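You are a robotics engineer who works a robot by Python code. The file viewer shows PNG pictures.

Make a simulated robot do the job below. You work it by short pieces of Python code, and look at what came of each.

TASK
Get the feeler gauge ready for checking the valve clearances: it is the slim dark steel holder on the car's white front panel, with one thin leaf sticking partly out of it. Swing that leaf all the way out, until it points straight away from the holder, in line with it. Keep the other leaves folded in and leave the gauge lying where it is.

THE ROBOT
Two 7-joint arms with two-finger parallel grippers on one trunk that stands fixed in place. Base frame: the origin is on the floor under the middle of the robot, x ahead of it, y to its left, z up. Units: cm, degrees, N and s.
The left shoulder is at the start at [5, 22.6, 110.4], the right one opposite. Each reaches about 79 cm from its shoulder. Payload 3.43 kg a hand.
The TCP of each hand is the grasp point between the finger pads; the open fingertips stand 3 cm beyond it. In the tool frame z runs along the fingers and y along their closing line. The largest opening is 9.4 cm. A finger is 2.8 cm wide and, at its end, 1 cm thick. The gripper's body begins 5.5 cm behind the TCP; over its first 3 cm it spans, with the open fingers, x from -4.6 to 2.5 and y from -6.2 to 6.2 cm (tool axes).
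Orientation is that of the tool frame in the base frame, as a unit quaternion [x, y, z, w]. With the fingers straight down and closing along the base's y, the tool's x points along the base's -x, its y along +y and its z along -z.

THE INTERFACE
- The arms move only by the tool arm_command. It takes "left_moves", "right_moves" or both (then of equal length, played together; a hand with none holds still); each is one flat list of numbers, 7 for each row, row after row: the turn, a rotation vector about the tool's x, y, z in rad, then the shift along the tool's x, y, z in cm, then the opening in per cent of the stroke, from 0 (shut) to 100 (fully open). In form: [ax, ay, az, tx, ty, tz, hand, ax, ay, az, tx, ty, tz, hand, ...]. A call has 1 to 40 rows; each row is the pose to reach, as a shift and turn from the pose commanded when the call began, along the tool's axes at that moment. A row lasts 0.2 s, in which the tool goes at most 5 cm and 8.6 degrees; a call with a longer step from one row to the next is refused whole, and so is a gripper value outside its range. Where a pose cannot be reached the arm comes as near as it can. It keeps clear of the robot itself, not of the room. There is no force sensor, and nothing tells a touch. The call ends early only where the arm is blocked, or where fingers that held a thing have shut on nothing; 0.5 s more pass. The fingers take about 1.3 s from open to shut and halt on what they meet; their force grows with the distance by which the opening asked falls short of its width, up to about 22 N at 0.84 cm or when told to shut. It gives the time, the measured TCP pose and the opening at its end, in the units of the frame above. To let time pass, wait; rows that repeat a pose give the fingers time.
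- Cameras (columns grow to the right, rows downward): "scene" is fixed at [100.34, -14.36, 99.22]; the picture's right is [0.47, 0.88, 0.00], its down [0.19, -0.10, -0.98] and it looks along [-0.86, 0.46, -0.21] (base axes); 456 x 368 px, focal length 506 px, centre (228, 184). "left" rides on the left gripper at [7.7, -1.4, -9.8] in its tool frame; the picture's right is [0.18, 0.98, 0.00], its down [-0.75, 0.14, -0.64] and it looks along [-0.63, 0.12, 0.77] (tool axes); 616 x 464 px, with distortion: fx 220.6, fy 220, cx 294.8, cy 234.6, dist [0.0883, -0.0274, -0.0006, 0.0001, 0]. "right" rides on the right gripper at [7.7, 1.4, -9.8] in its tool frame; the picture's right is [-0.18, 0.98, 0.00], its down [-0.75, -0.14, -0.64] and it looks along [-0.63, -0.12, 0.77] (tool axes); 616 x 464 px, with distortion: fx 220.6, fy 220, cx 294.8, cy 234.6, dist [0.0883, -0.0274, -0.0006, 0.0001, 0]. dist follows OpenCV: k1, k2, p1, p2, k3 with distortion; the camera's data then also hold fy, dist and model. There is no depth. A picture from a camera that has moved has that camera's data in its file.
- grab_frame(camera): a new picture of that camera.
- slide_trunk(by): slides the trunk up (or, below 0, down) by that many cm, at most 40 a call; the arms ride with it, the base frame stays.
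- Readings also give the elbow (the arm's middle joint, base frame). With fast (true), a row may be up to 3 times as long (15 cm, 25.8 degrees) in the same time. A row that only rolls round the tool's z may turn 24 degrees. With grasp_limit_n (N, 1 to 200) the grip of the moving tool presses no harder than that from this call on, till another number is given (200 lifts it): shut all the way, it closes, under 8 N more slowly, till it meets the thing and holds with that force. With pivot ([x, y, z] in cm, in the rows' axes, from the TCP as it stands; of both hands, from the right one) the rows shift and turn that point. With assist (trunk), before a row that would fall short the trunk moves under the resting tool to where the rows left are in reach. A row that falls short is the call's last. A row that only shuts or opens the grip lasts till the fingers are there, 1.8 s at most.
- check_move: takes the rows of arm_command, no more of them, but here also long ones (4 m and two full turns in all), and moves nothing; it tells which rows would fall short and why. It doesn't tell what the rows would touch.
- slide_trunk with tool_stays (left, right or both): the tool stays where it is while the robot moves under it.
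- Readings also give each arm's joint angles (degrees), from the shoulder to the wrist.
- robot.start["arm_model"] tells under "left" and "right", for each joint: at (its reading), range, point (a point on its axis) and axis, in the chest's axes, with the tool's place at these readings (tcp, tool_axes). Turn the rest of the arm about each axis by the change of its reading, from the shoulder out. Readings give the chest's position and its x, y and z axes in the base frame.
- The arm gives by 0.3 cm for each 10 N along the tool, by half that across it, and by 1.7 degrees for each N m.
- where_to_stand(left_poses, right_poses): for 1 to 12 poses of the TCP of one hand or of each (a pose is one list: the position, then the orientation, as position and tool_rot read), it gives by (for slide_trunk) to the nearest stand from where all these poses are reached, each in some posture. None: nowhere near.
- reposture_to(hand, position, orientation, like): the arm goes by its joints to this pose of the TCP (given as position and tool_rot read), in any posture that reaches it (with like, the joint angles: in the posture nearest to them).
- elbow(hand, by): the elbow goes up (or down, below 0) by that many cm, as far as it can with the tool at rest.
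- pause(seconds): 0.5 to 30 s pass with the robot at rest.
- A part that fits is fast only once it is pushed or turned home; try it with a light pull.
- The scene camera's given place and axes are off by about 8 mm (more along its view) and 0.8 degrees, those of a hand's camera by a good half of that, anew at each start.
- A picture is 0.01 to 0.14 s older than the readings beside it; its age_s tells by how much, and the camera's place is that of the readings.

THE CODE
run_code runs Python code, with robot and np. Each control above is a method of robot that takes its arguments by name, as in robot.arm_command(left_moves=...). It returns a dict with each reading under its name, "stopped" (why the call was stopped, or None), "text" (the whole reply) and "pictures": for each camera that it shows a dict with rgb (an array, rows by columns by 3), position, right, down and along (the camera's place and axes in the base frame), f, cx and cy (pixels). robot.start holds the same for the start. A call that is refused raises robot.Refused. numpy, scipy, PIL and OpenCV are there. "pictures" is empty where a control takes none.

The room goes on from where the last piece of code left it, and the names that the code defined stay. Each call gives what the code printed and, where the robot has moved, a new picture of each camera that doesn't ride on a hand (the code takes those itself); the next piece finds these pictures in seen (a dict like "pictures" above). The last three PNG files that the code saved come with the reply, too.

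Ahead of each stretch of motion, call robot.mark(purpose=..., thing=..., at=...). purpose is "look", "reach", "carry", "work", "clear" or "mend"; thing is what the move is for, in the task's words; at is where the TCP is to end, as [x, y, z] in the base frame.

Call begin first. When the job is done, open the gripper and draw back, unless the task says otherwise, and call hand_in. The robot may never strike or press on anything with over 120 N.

Request:
begin()

```text
The code runs in /workdir/runs/start0.
clock: 0.0
left_position: [42.04, 34.73, 100.55]
left_tool_rot: [0.0, 1.0, 0.0, 0.001]
left_gripper_width: 9.39
left_joint angles: [-30.4, 125.4, 28.1, 103.7, 118.1, -76.7, 28.1]
left_elbow: [15.68, 46.89, 125.43]
right_position: [46.41, 0.37, 93.03]
right_tool_rot: [-0.001, 1.0, 0.0, -0.001]
right_gripper_width: 9.4
right_joint angles: [75.8, 8.8, -67.6, 83.5, 72.9, -107.8, 69.2]
right_elbow: [34.63, -25.57, 103.47]
trunk travel left (down, up): [-13.2, 13.5]
chest position: [-0.12, -0.01, 110.36]
chest axes: [[1.0, 0.0004, 0.0], [-0.0004, 1.0, 0.0], [0.0, 0.0, 1.0]]
at 0 s; pictures: scene
```

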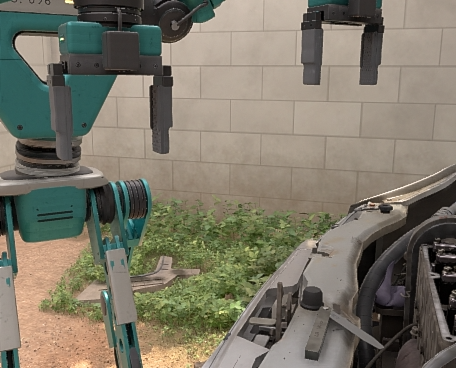

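```python
from PIL import Image
import cv2
print(robot.start.keys())
P={}
for c in ['scene','left','right']:
    r=robot.grab_frame(camera=c)
    p=r['pictures'][c]; P[c]=p
    print(c,{k:v for k,v in p.items() if k!='rgb'})
im=Image.fromarray(P['scene']['rgb']).crop((250,250,420,368)).resize((1190,826),Image.BICUBIC); im.save('s.png')
Image.fromarray(P['left']['rgb']).resize((1232,928),Image.BICUBIC).save('l.png')
Image.fromarray(P['right']['rgb']).resize((1232,928),Image.BICUBIC).save('r.png')
print(robot.start['arm_model'])
```

```text
dict_keys(['stopped', 'text', 'clock', 'left_position', 'left_tool_rot', 'left_gripper_width', 'left_joint angles', 'left_elbow', 'right_position', 'right_tool_rot', 'right_gripper_width', 'right_joint angles', 'right_elbow', 'trunk travel left (down, up)', 'chest position', 'chest axes', 'pictures', 'arm_model'])
scene {'position': array([100.34, -14.36,  99.22]), 'right': array([0.4745, 0.8803, 0.    ]), 'down': array([ 0.186 , -0.1003, -0.9774]), 'along': array([-0.8604,  0.4637, -0.2113]), 'f': 505.5, 'cx': 228.0, 'cy': 184.0, 'age_s': 0.125}
left {'position': array([ 34.37,  33.45, 110.28]), 'right': array([-0.1846,  0.9829, -0.0018]), 'down': array([0.7523, 0.1425, 0.6431]), 'along': array([ 0.6324,  0.1174, -0.7658]), 'f': 220.6, 'cx': 294.8, 'cy': 234.6, 'fy': 220.0, 'dist': array([ 0.0883, -0.0274, -0.0006,  0.0001,  0.    ]), 'model': 'radial', 'age_s': 0.107}
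right {'position': array([ 38.67,   1.88, 102.85]), 'right': array([ 1.822e-01,  9.833e-01, -4.000e-04]), 'down': array([ 0.7534, -0.1394,  0.6426]), 'along': array([ 0.6318, -0.1173, -0.7662]), 'f': 220.6, 'cx': 294.8, 'cy': 234.6, 'fy': 220.0, 'dist': array([ 0.0883, -0.0274, -0.0006,  0.0001,  0.    ]), 'model': 'radial', 'age_s': 0.121}
{'left': {'at': [-30.38, 125.36, 28.06, 103.67, 118.07, -76.7, 28.05], 'range': [[-66.0, 170.0], [-23.0, 147.0], [-147.0, 147.0], [2.0, 144.0], [-164.0, 164.0], [-115.0, 115.0], [-172.0, 172.0]], 'point': [[5.0, 16.12, 0.0], [5.0, 22.56, 0.0], [7.67, 29.99, 4.55], [15.8, 46.79, 14.94], [24.9, 43.95, 13.69], [42.08, 34.8, 9.09], [42.08, 34.8, 3.59]], 'axis': [[0.0, -1.0, 0.0], [0.8627, 0.0, -0.5057], [-0.2927, -0.8155, -0.4993], [0.0419, 0.5107, -0.8587], [-0.8591, 0.4573, 0.23], [-0.4699, -0.8827, 0.0], [-0.0001, 0.0001, 1.0]], 'slides': [False, False, False, False, False, False, False], 'tcp': [42.08, 34.8, -9.91], 'tool_axes': [[-1.0, -0.0004, -0.0001], [-0.0004, 1.0, -0.0001], [0.0001, -0.0001, -1.0]]}, 'right': {'at': [75.77, 8.77, -67.58, 83.51, 72.93, -107.78, 69.19], 'range': [[-66.0, 170.0], [-23.0, 147.0], [-147.0, 147.0], [2.0, 144.0], [-164.0, 164.0], [-115.0, 115.0], [-172.0, 172.0]], 'point': [[5.0, -16.12, 0.0], [5.0, -22.56, 0.0], [13.73, -23.95, -2.21], [34.56, -25.37, -6.71], [39.59, -17.5, -4.4], [46.33, 0.3, 1.71], [46.33, 0.3, -3.79]], 'axis': [[0.0, -1.0, 0.0], [-0.2458, 0.0, -0.9693], [0.958, -0.1525, -0.2429], [0.1709, -0.3769, 0.9103], [0.3373, 0.8905, 0.3054], [0.9351, -0.3543, 0.0003], [0.0003, -0.0002, -1.0]], 'slides': [False, False, False, False, False, False, False], 'tcp': [46.34, 0.3, -17.29], 'tool_axes': [[-1.0, -0.0011, -0.0003], [-0.0011, 1.0, -0.0002], [0.0003, -0.0002, -1.0]]}}
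at 0 s; pictures: s.png, l.png, r.png
```

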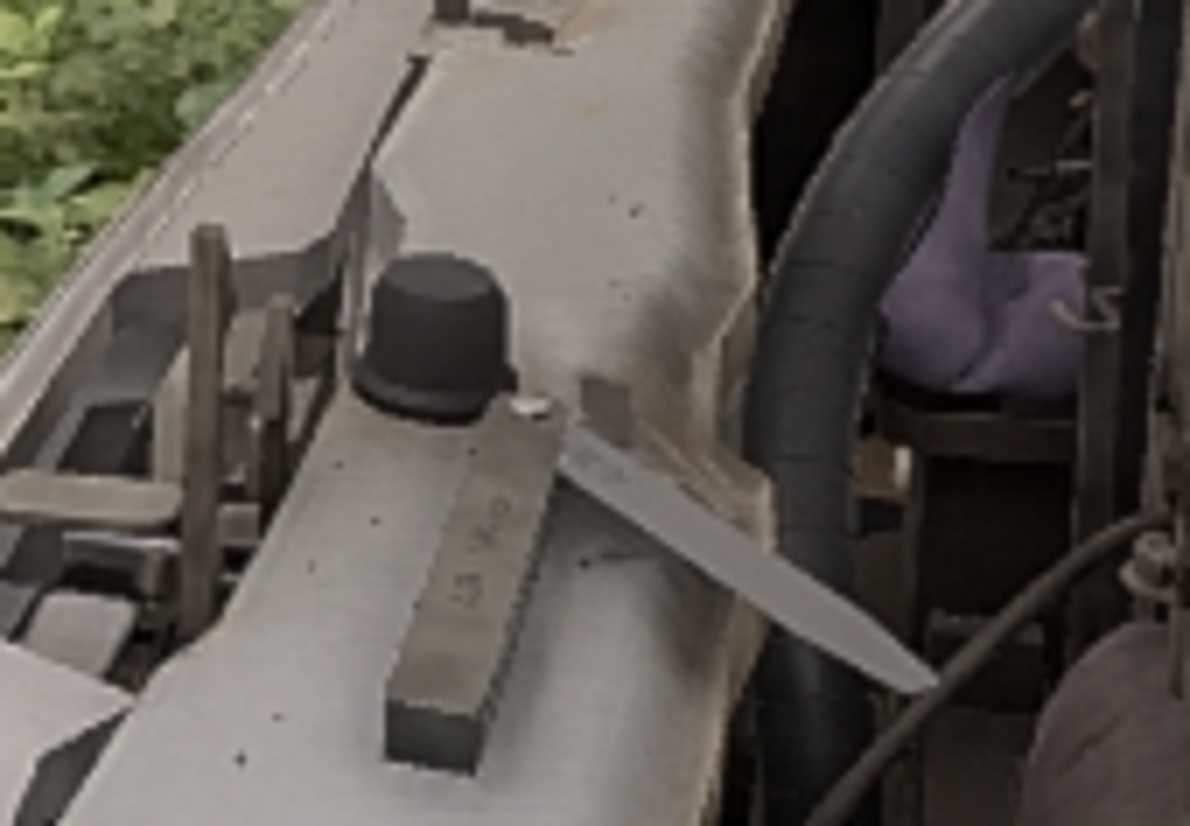

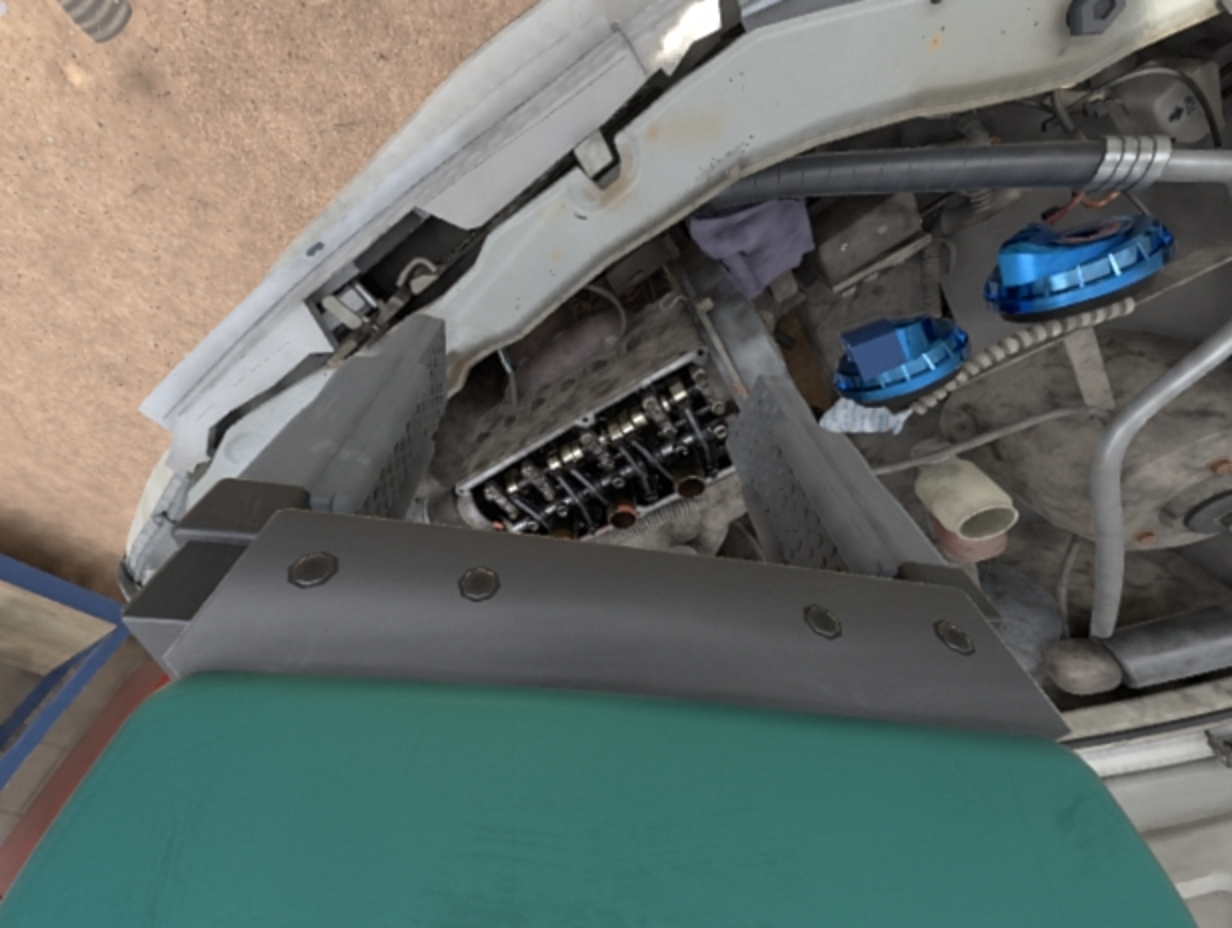

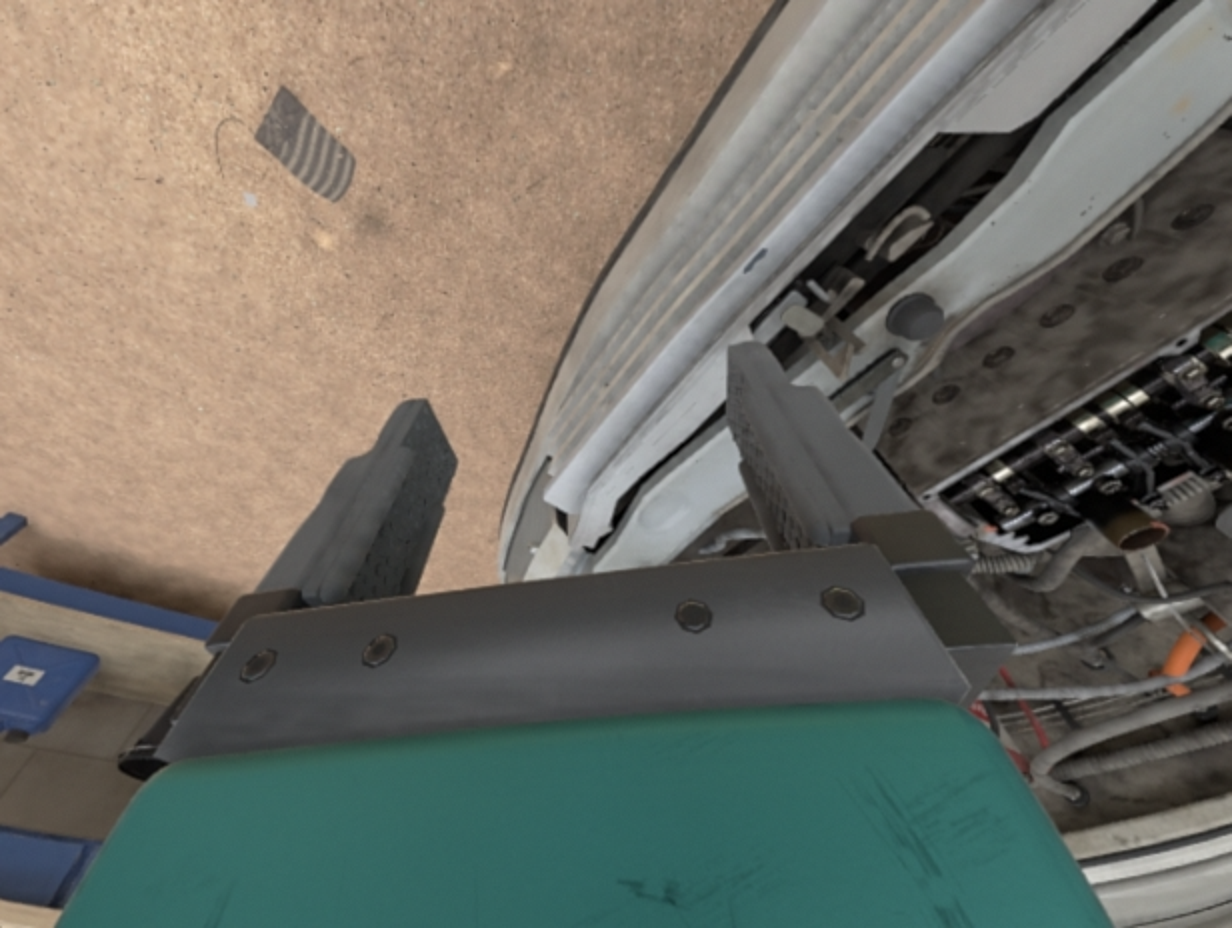

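```python
from scipy.spatial.transform import Rotation as R
np.set_printoptions(precision=2,suppress=True)
def K(p): return np.array([[p['f'],0,p['cx']],[0,p.get('fy',p['f']),p['cy']],[0,0,1.]])
def ray(p,u,v):
    if 'dist' in p:
        x,y=cv2.undistortPointsIter(np.array([[[u,v]]],float),K(p),np.array(p['dist'],float),None,None,(3,100,1e-9))[0,0]
    else: x,y=(u-p['cx'])/p['f'],(v-p['cy'])/p['f']
    d=x*np.array(p['right'])+y*np.array(p['down'])+np.array(p['along'])
    return np.array(p['position']),d/np.linalg.norm(d)
def proj(p,X):
    X=np.atleast_2d(np.array(X,float))-p['position']
    C=np.stack([X@p['right'],X@p['down'],X@p['along']],1)
    d=np.array(p['dist'],float) if 'dist' in p else np.zeros(5)
    return cv2.projectPoints(C,np.zeros(3),np.zeros(3),K(p),d)[0][:,0]
def tri(obs):
    A=np.zeros((3,3));b=np.zeros(3);rs=[]
    for p,u,v in obs:
        o,d=ray(p,u,v);M=np.eye(3)-np.outer(d,d);A+=M;b+=M@o;rs.append((o,M))
    X=np.linalg.solve(A,b)
    return X,[round(float(np.linalg.norm(M@(X-o))),2) for o,M in rs]
def onz(p,u,v,z):
    o,d=ray(p,u,v);return o+d*(z-o[2])/d[2]
def crop(p,box,s,name,pts=None,gam=1.0):
    a=p['rgb'] if isinstance(p,dict) else p
    a=(255*(a/255.)**gam).astype(np.uint8)
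    im=Image.fromarray(a).crop(box).resize(((box[2]-box[0])*s,(box[3]-box[1])*s),Image.BICUBIC)
    a=np.array(im)
    if pts is not None:
        for u,v in pts: cv2.circle(a,(int((u+.5-box[0])*s),int((v+.5-box[1])*s)),3,(255,0,0),-1)
    Image.fromarray(a).save(name)
def avg(c,n=6):
    ps=[robot.grab_frame(camera=c)['pictures'][c] for i in range(n)]
    p=dict(ps[-1]);p['rgb']=np.mean([q['rgb'].astype(float) for q in ps],0).round().astype(np.uint8);return p
crop(P['right'],(380,130,500,250),8,'r.png')
crop(P['left'],(150,110,270,230),8,'l.png')
print(tri([(P['scene'],325.4,307.4),(P['right'],448.5,180.5)]))
print(tri([(P['scene'],312.3,289),(P['right'],460,158)]))
```

```text
(array([57.8 , 21.15, 72.63]), [0.3, 0.3])
(array([54.39, 21.6 , 73.32]), [0.55, 0.55])
at 0 s; pictures: r.png, l.png
```

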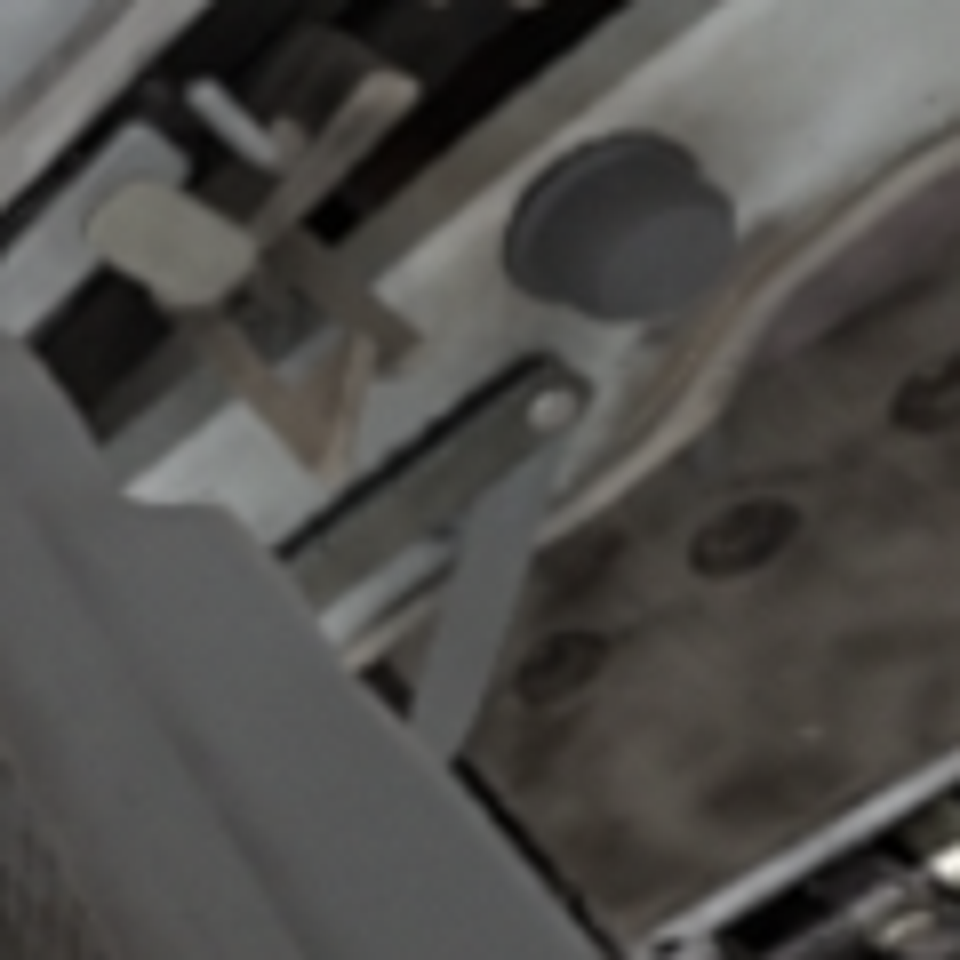

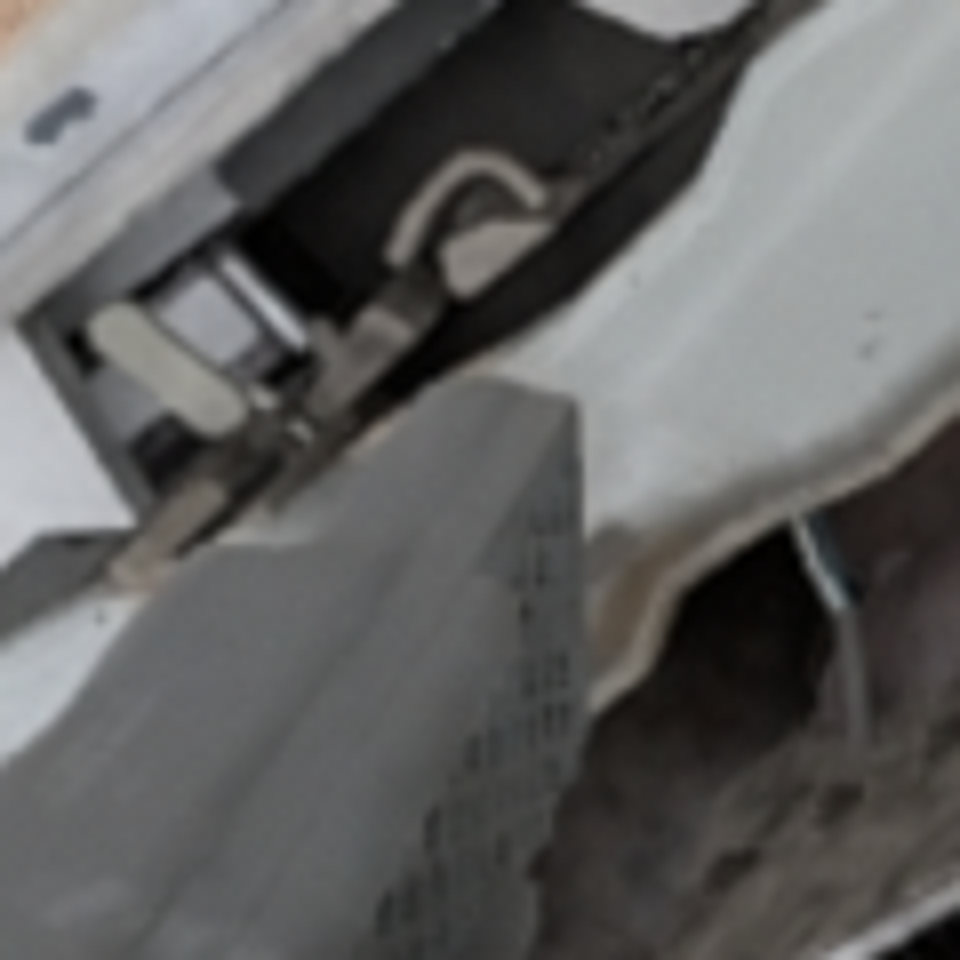

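```python
S=avg('scene',10); Rr=avg('right',10); L0=avg('left',10)
crop(S,(280,270,400,368),10,'s.png',gam=0.8)
def sp(x,y): return (250+x/7-.5,250+y/7-.5)
for z in [72.6,72.0,71.5,73]:
  print(z)
  for n,q in dict(piv=(531,405),endL=(388,700),endR=(480,710),tip=(935,686),hl=(500,395),hr=(565,402),leafA=(575,422),leafB=(558,465)).items():
    print(n,onz(S,*sp(*q),z))
def rp(x,y): return (380+x/8-.5,130+y/8-.5)
for n,q in dict(piv=(548,406),c1=(555,360),c2=(592,395),hl=(285,562),hr=(320,610),l1=(412,715),l2=(470,745),stop=(660,255)).items():
    print(n,onz(Rr,*rp(*q),72.6))
def ortho(p,z,name,x0=42,x1=78,y0=6,y1=36,s=28,gam=0.8,grid=True):
    xs=np.arange(x0,x1,1/s);ys=np.arange(y1,y0,-1/s)
    X,Y=np.meshgrid(xs,ys)
    uv=proj(p,np.stack([X.ravel(),Y.ravel(),np.full(X.size,z)],1)).reshape(X.shape+(2,)).astype(np.float32)
    a=cv2.remap((255*(p['rgb']/255.)**gam).astype(np.uint8),uv[...,0],uv[...,1],cv2.INTER_CUBIC)
    if grid:
      for x in range(int(x0),int(x1),2):
        cv2.putText(a,str(x),(int((x-x0)*s),12),0,.4,(255,255,0))
        for y in range(int(y0),int(y1),2):
            cv2.circle(a,(int((x-x0)*s),int((y1-y)*s)),1,(255,255,0),-1)
      for y in range(int(y0),int(y1),2): cv2.putText(a,str(y),(0,int((y1-y)*s)),0,.4,(255,255,0))
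    Image.fromarray(a).save(name);return a
ortho(S,72.6,'os.png');ortho(Rr,72.6,'or.png');
```

```text
72.6
piv [57.52 21.67 72.6 ]
endL [63.9  13.94 72.6 ]
endR [64.73 14.92 72.6 ]
tip [67.3  21.04 72.6 ]
hl [56.97 21.45 72.6 ]
hr [57.7  22.24 72.6 ]
leafA [58.36 21.91 72.6 ]
leafB [59.42 20.67 72.6 ]
72.0
piv [56.55 22.48 72.  ]
endL [63.08 14.58 72.  ]
endR [63.93 15.58 72.  ]
tip [66.55 21.83 72.  ]
hl [56.   22.25 72.  ]
hr [56.74 23.06 72.  ]
leafA [57.41 22.72 72.  ]
leafB [58.5  21.46 72.  ]
71.5
piv [55.75 23.16 71.5 ]
endL [62.39 15.11 71.5 ]
endR [63.26 16.13 71.5 ]
tip [65.93 22.5  71.5 ]
hl [55.18 22.93 71.5 ]
hr [55.94 23.75 71.5 ]
leafA [56.62 23.41 71.5 ]
leafB [57.73 22.12 71.5 ]
73
piv [58.16 21.13 73.  ]
endL [64.45 13.51 73.  ]
endR [65.26 14.48 73.  ]
tip [67.79 20.5  73.  ]
hl [57.62 20.91 73.  ]
hr [58.34 21.69 73.  ]
leafA [58.99 21.36 73.  ]
leafB [60.04 20.15 73.  ]
piv [57.58 20.76 72.6 ]
c1 [56.67 20.65 72.6 ]
c2 [57.5  21.44 72.6 ]
hl [60.07 16.82 72.6 ]
hr [61.35 17.65 72.6 ]
l1 [64.37 19.88 72.6 ]
l2 [65.4  21.16 72.6 ]
stop [55.   21.82 72.6 ]
at 0 s; pictures: s.png, os.png, or.png
```

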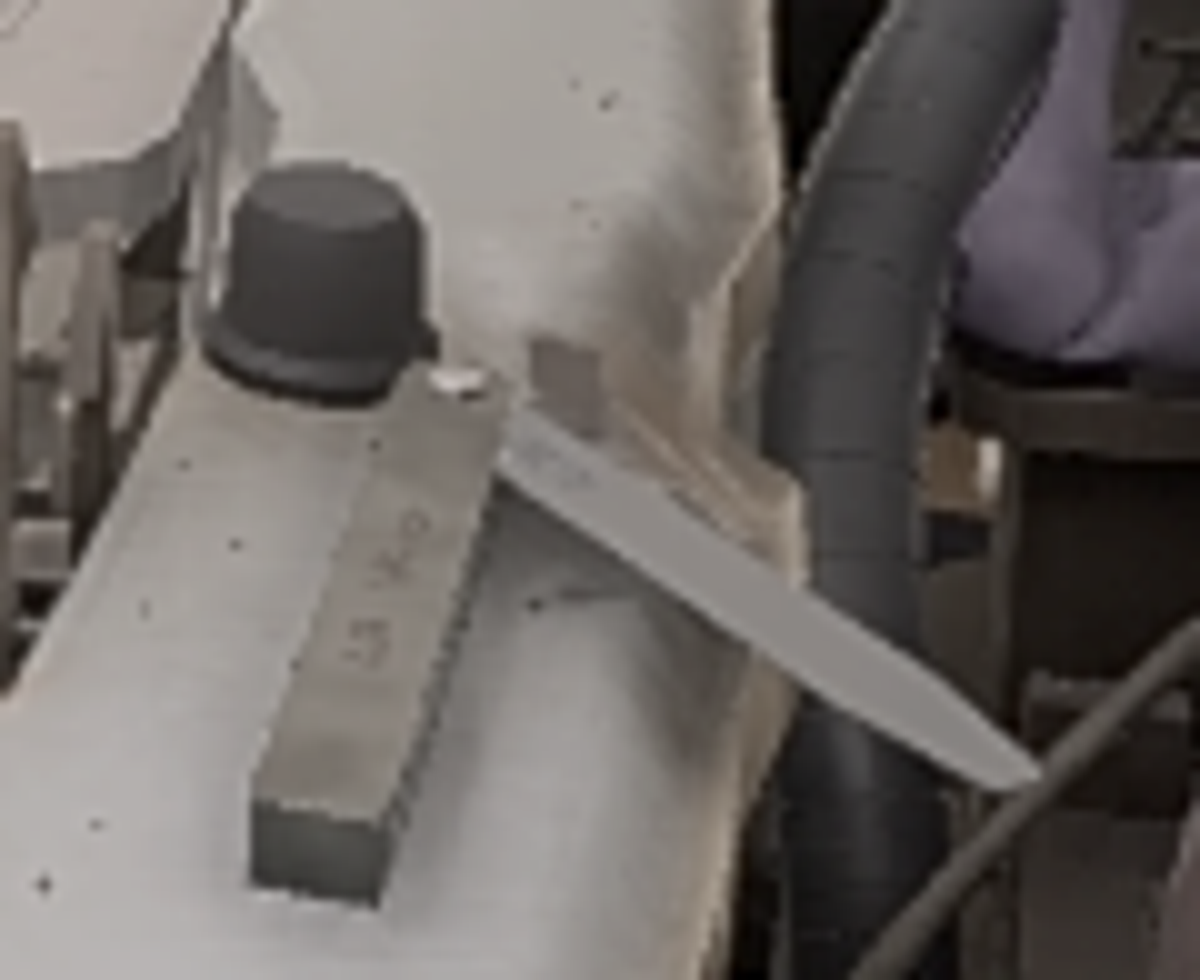

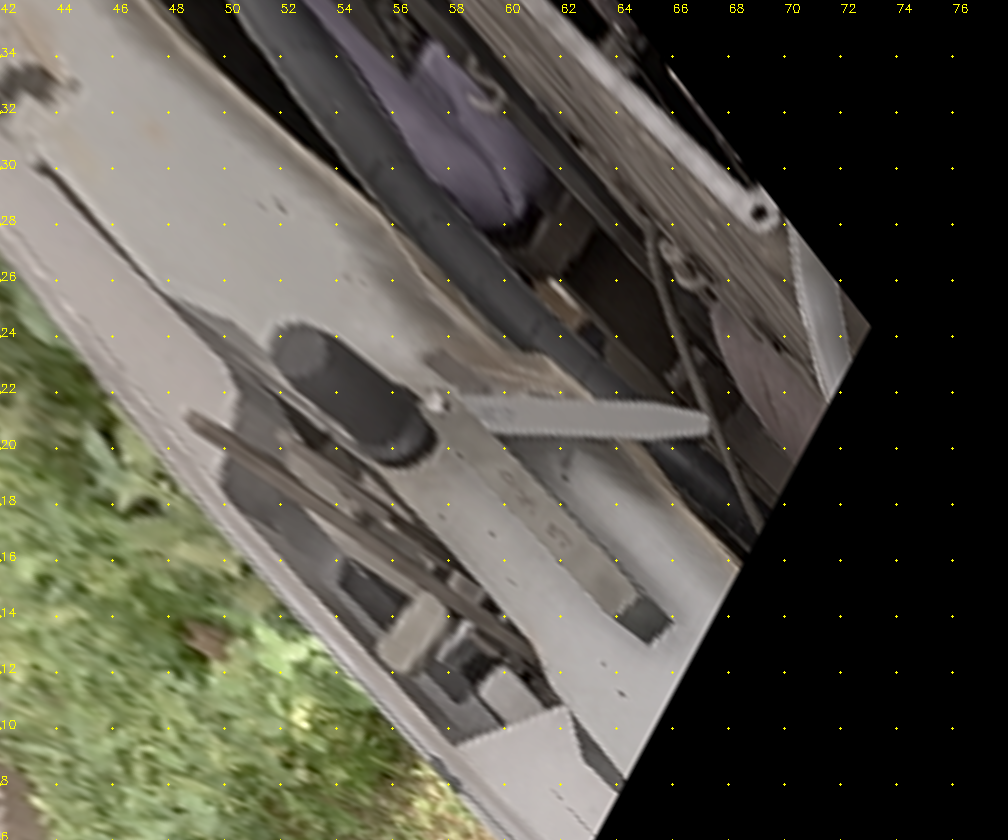

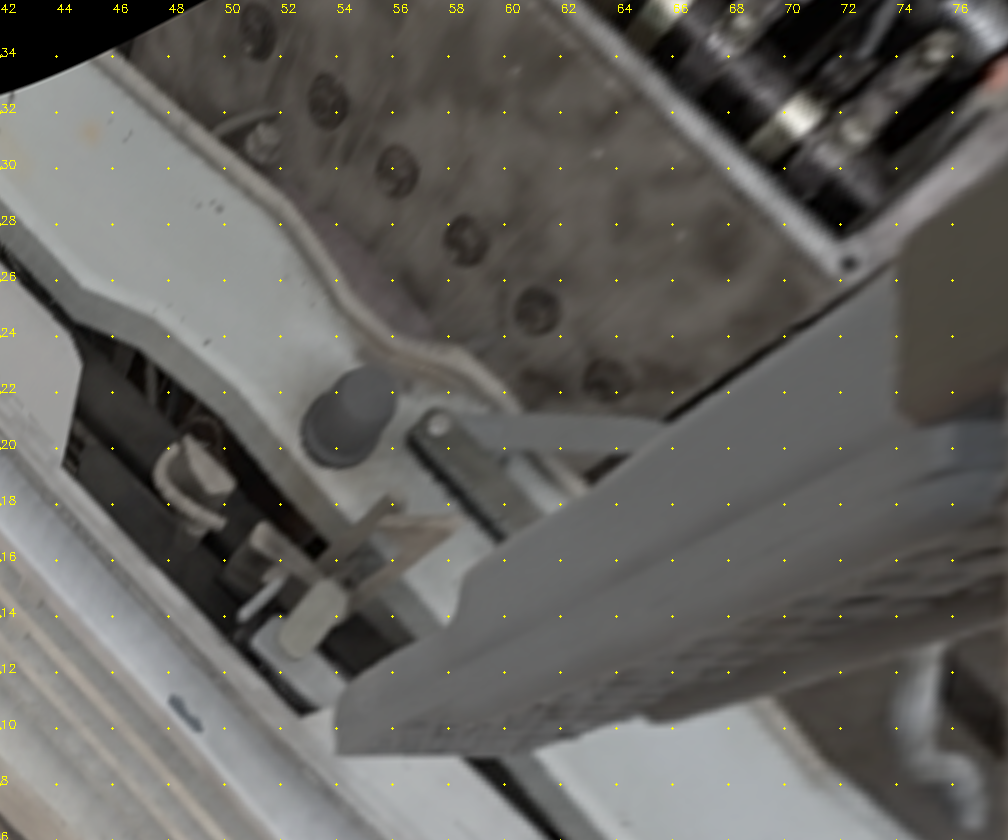

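```python
crop(S,(30,0,200,170),6,'a.png',gam=0.7)
crop(S,(280,0,400,100),8,'b.png',gam=0.7)
crop(S,(200,160,456,368),5,'c.png',gam=0.8)
st=robot.start
for h in ['left','right']:
    T=np.array(st[h+'_position']);Q=R.from_quat(st[h+'_tool_rot']).as_matrix()
    for y in [-4.7,4.7]:
        print(h,y,[proj(S,T+Q@np.array([x,yy,3]))[0] for x in [-1.4,1.4] for yy in [y,y+np.sign(y)]])
        print('  own',[proj(P[h],T+Q@np.array([x,yy,3]))[0] for x in [-1.4,1.4] for yy in [y,y+np.sign(y)]])
```

```text
left -4.7 [array([315.38,  87.04]), array([309.55,  87.12]), array([303.18,  86.67]), array([297.47,  86.75])]
  own [array([220.69, 207.4 ]), array([205.1 , 204.94]), array([219.05, 168.14]), array([201.21, 164.78])]
left 4.7 [array([366.59,  86.31]), array([371.68,  86.24]), array([353.47,  85.99]), array([358.48,  85.92])]
  own [array([352.73, 227.69]), array([365.89, 229.65]), array([368.22, 194.21]), array([383.02, 196.58])]
right -4.7 [array([ 70.93, 166.52]), array([ 60.84, 167.35]), array([ 65.46, 162.39]), array([ 55.78, 163.15])]
  own [array([234.54, 228.  ]), array([221.5 , 229.93]), array([218.88, 194.93]), array([204.22, 197.26])]
right 4.7 [array([157.56, 159.36]), array([165.99, 158.66]), array([148.94, 155.84]), array([157.1, 155.2])]
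  own [array([365.19, 208.15]), array([380.59, 205.74]), array([366.35, 169.47]), array([383.94, 166.2 ])]
at 0 s; pictures: a.png, b.png, c.png
```

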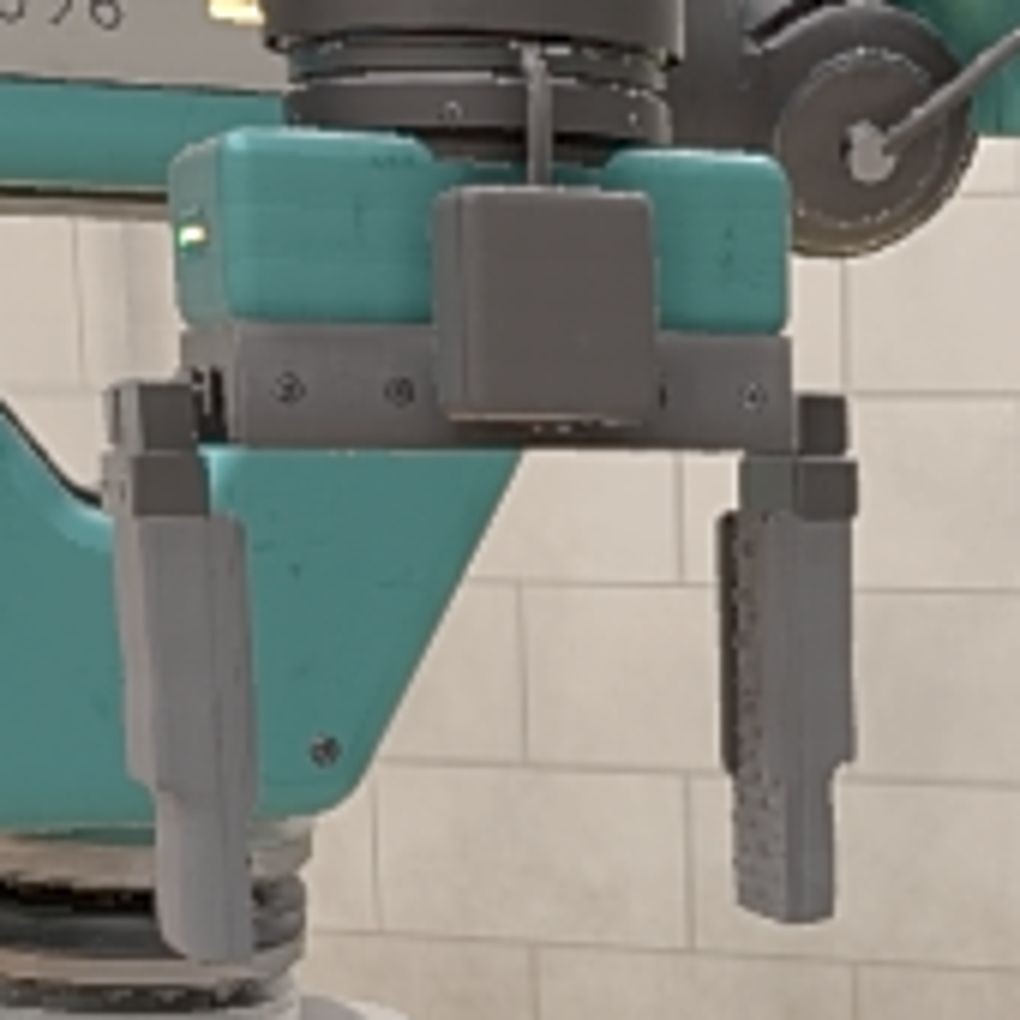

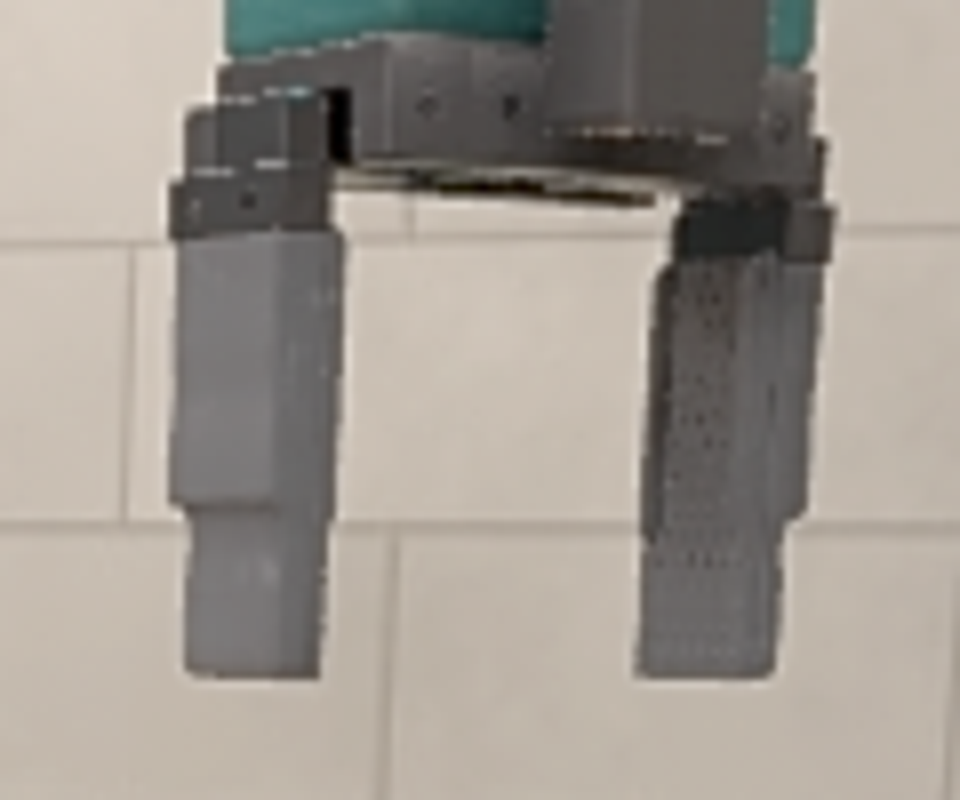

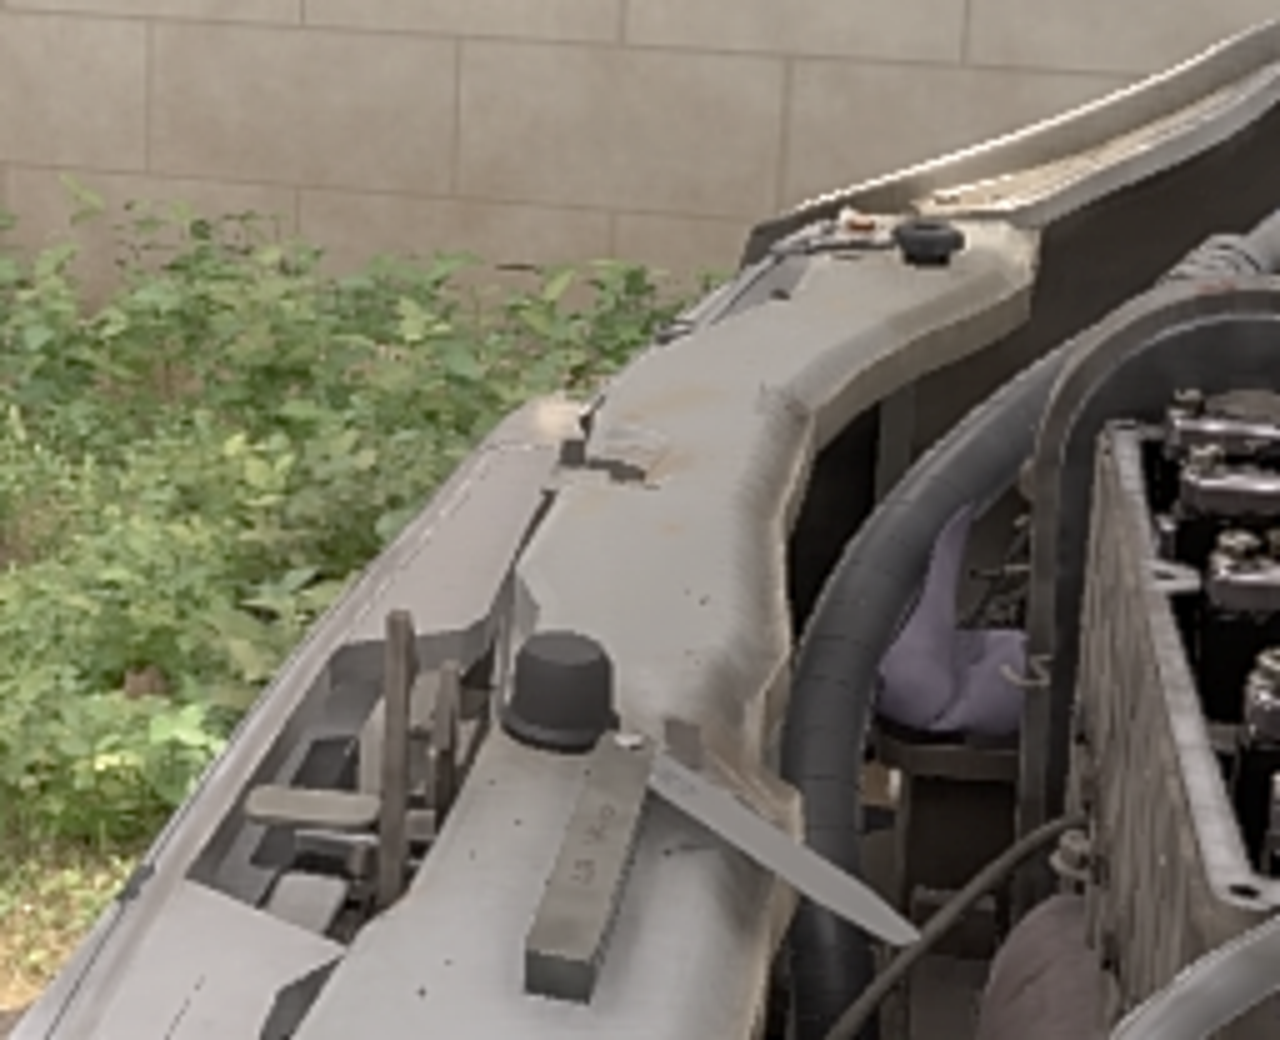

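```python
crop(Rr,(160,140,440,320),5,'a.png',gam=0.7)
crop(L0,(150,130,430,310),5,'b.png',gam=0.7)
crop(Rr,(366,20,616,290),5,'c.png',gam=0.8)
```

```text
at 0 s; pictures: a.png, b.png, c.png
```

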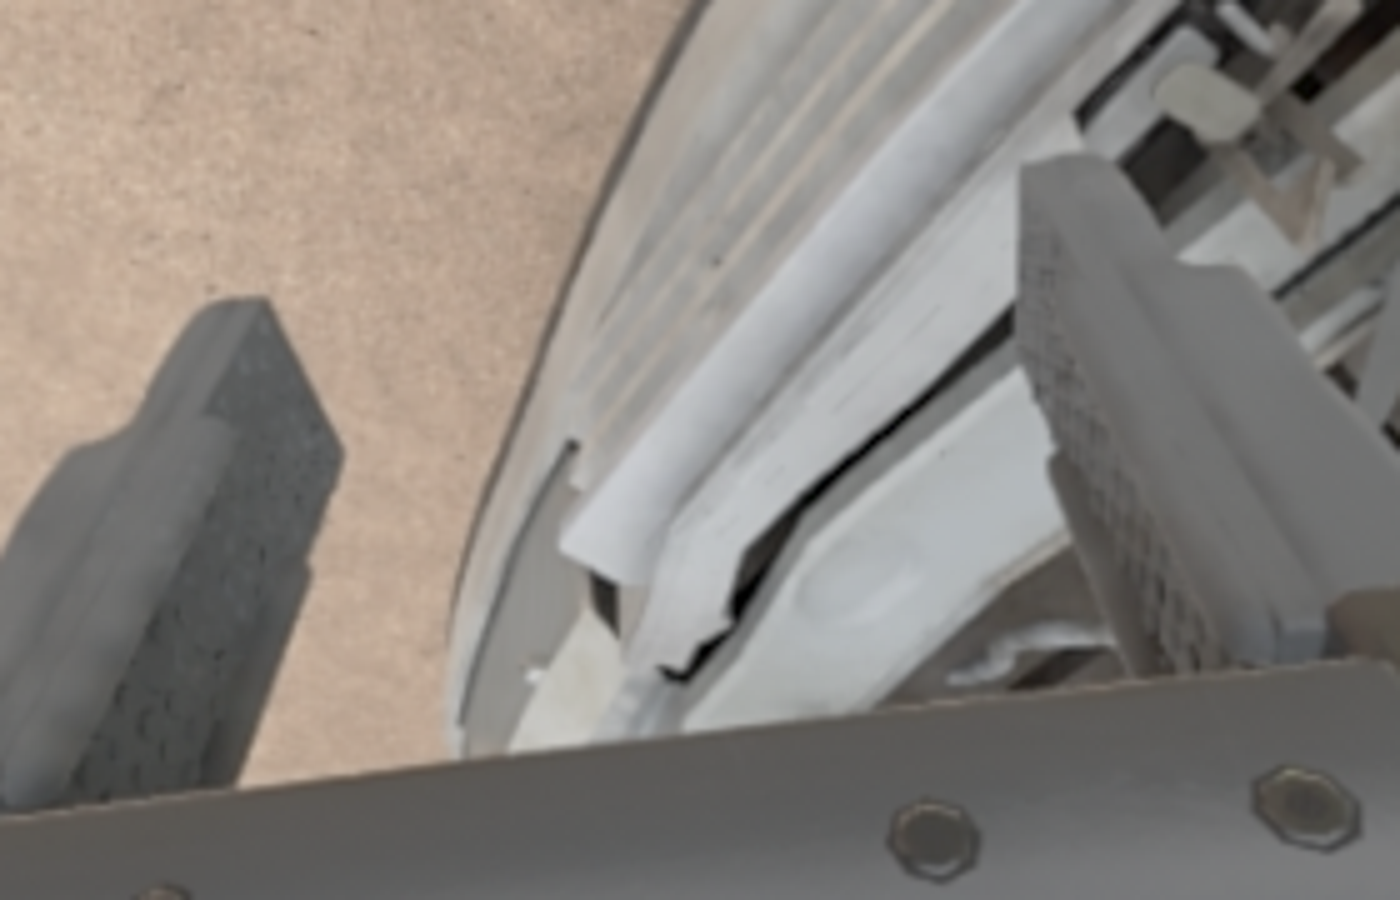

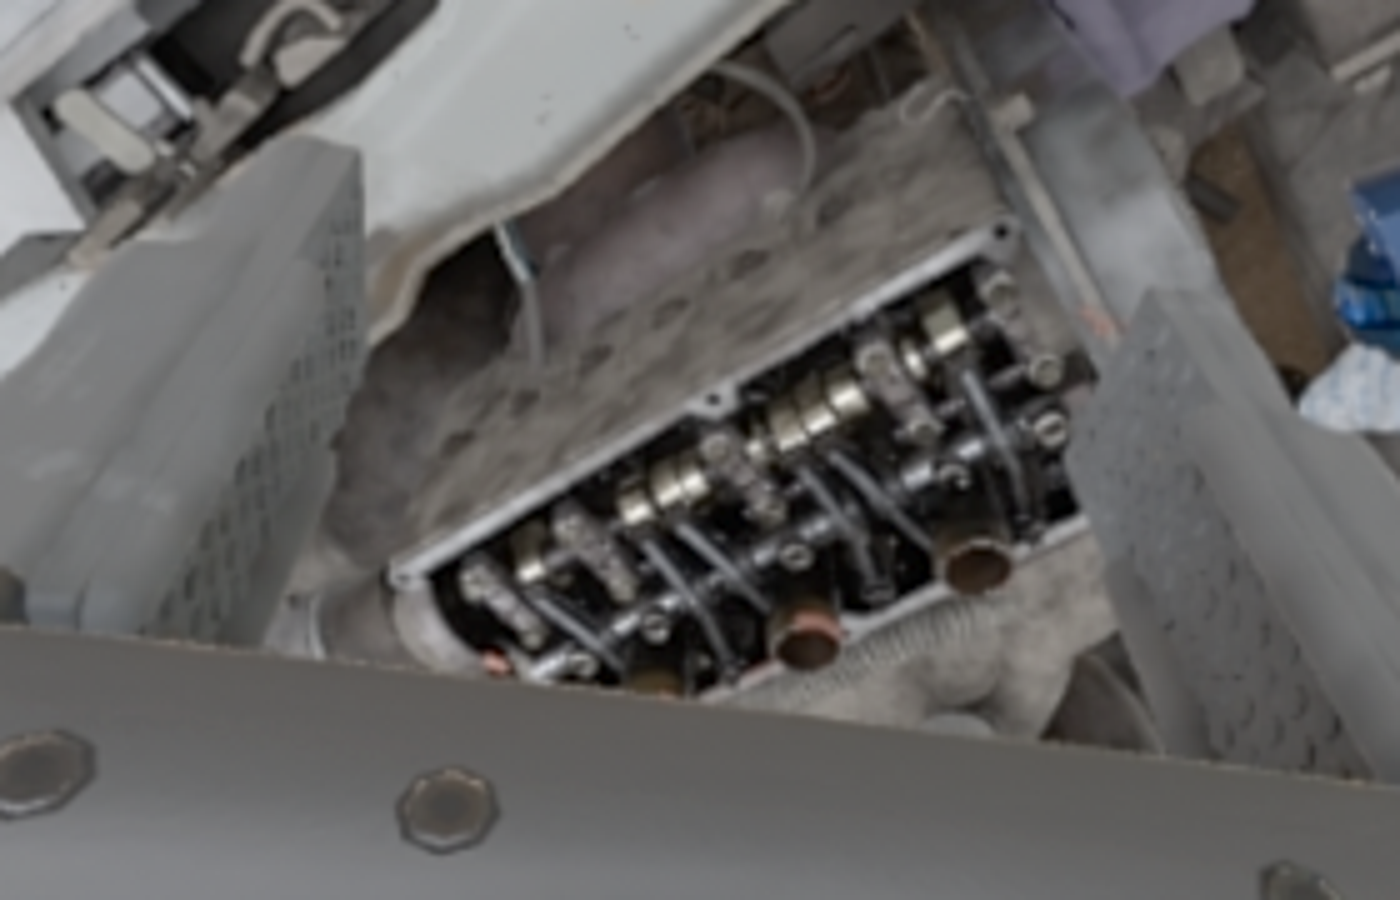

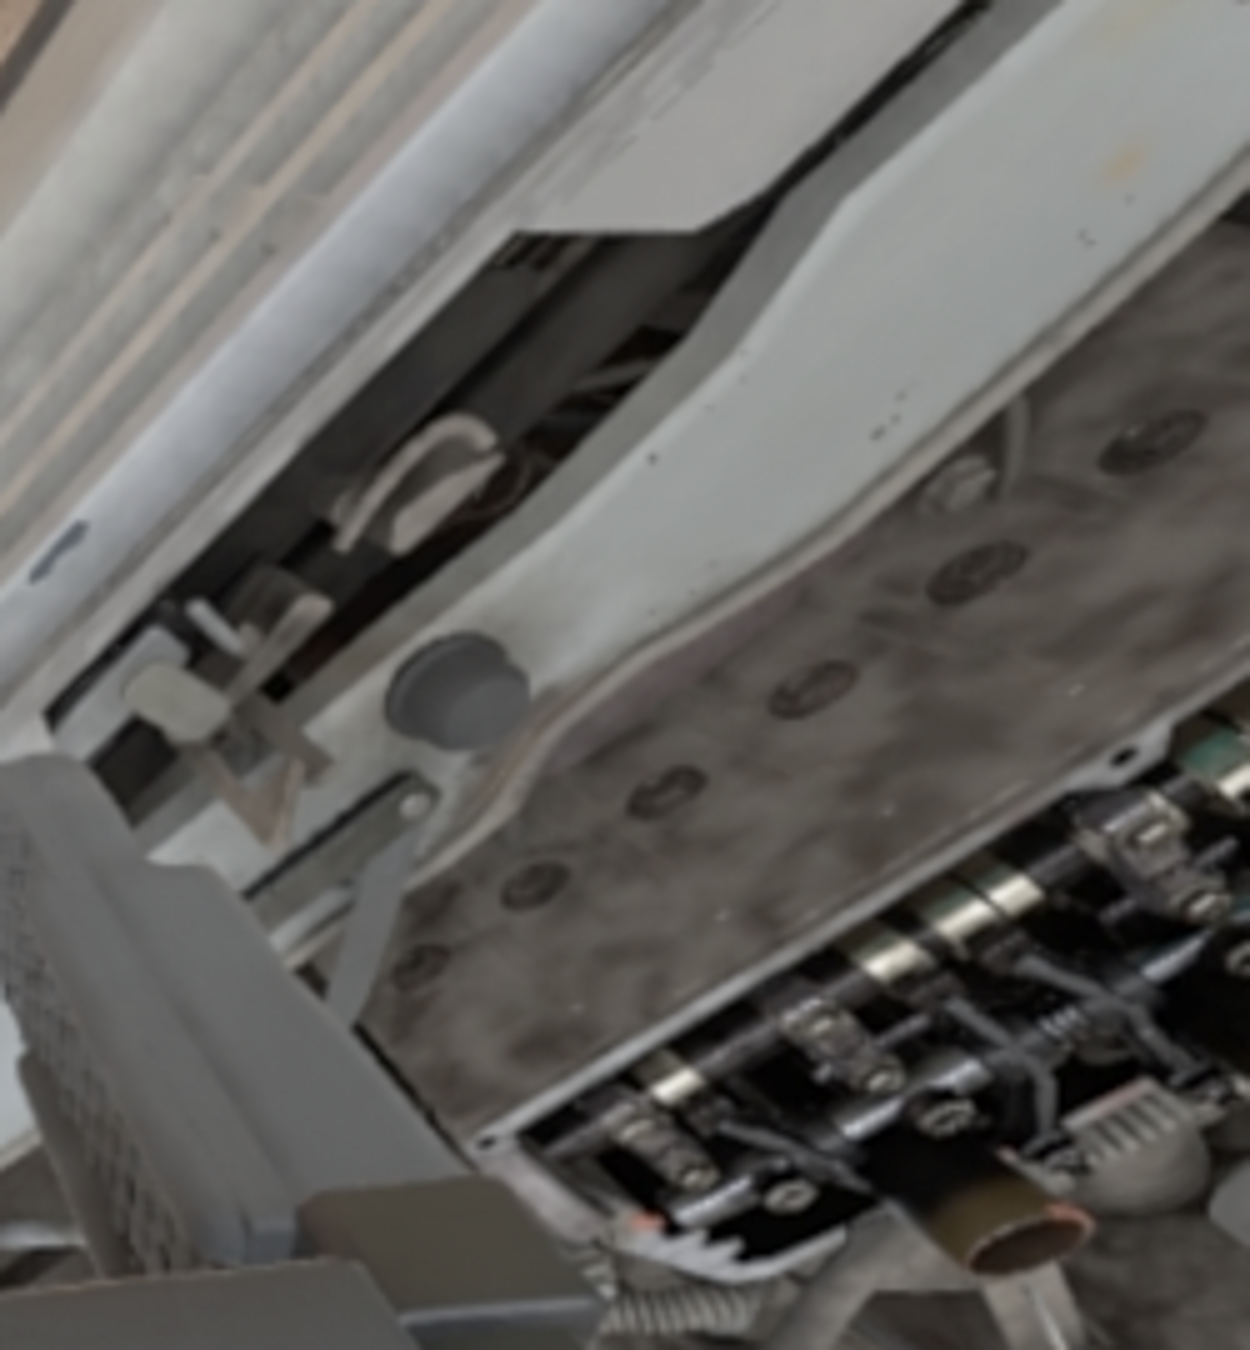

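```python
crop(L0,(140,30,400,260),5,'d.png',gam=0.9)
```

```text
at 0 s; pictures: d.png
```

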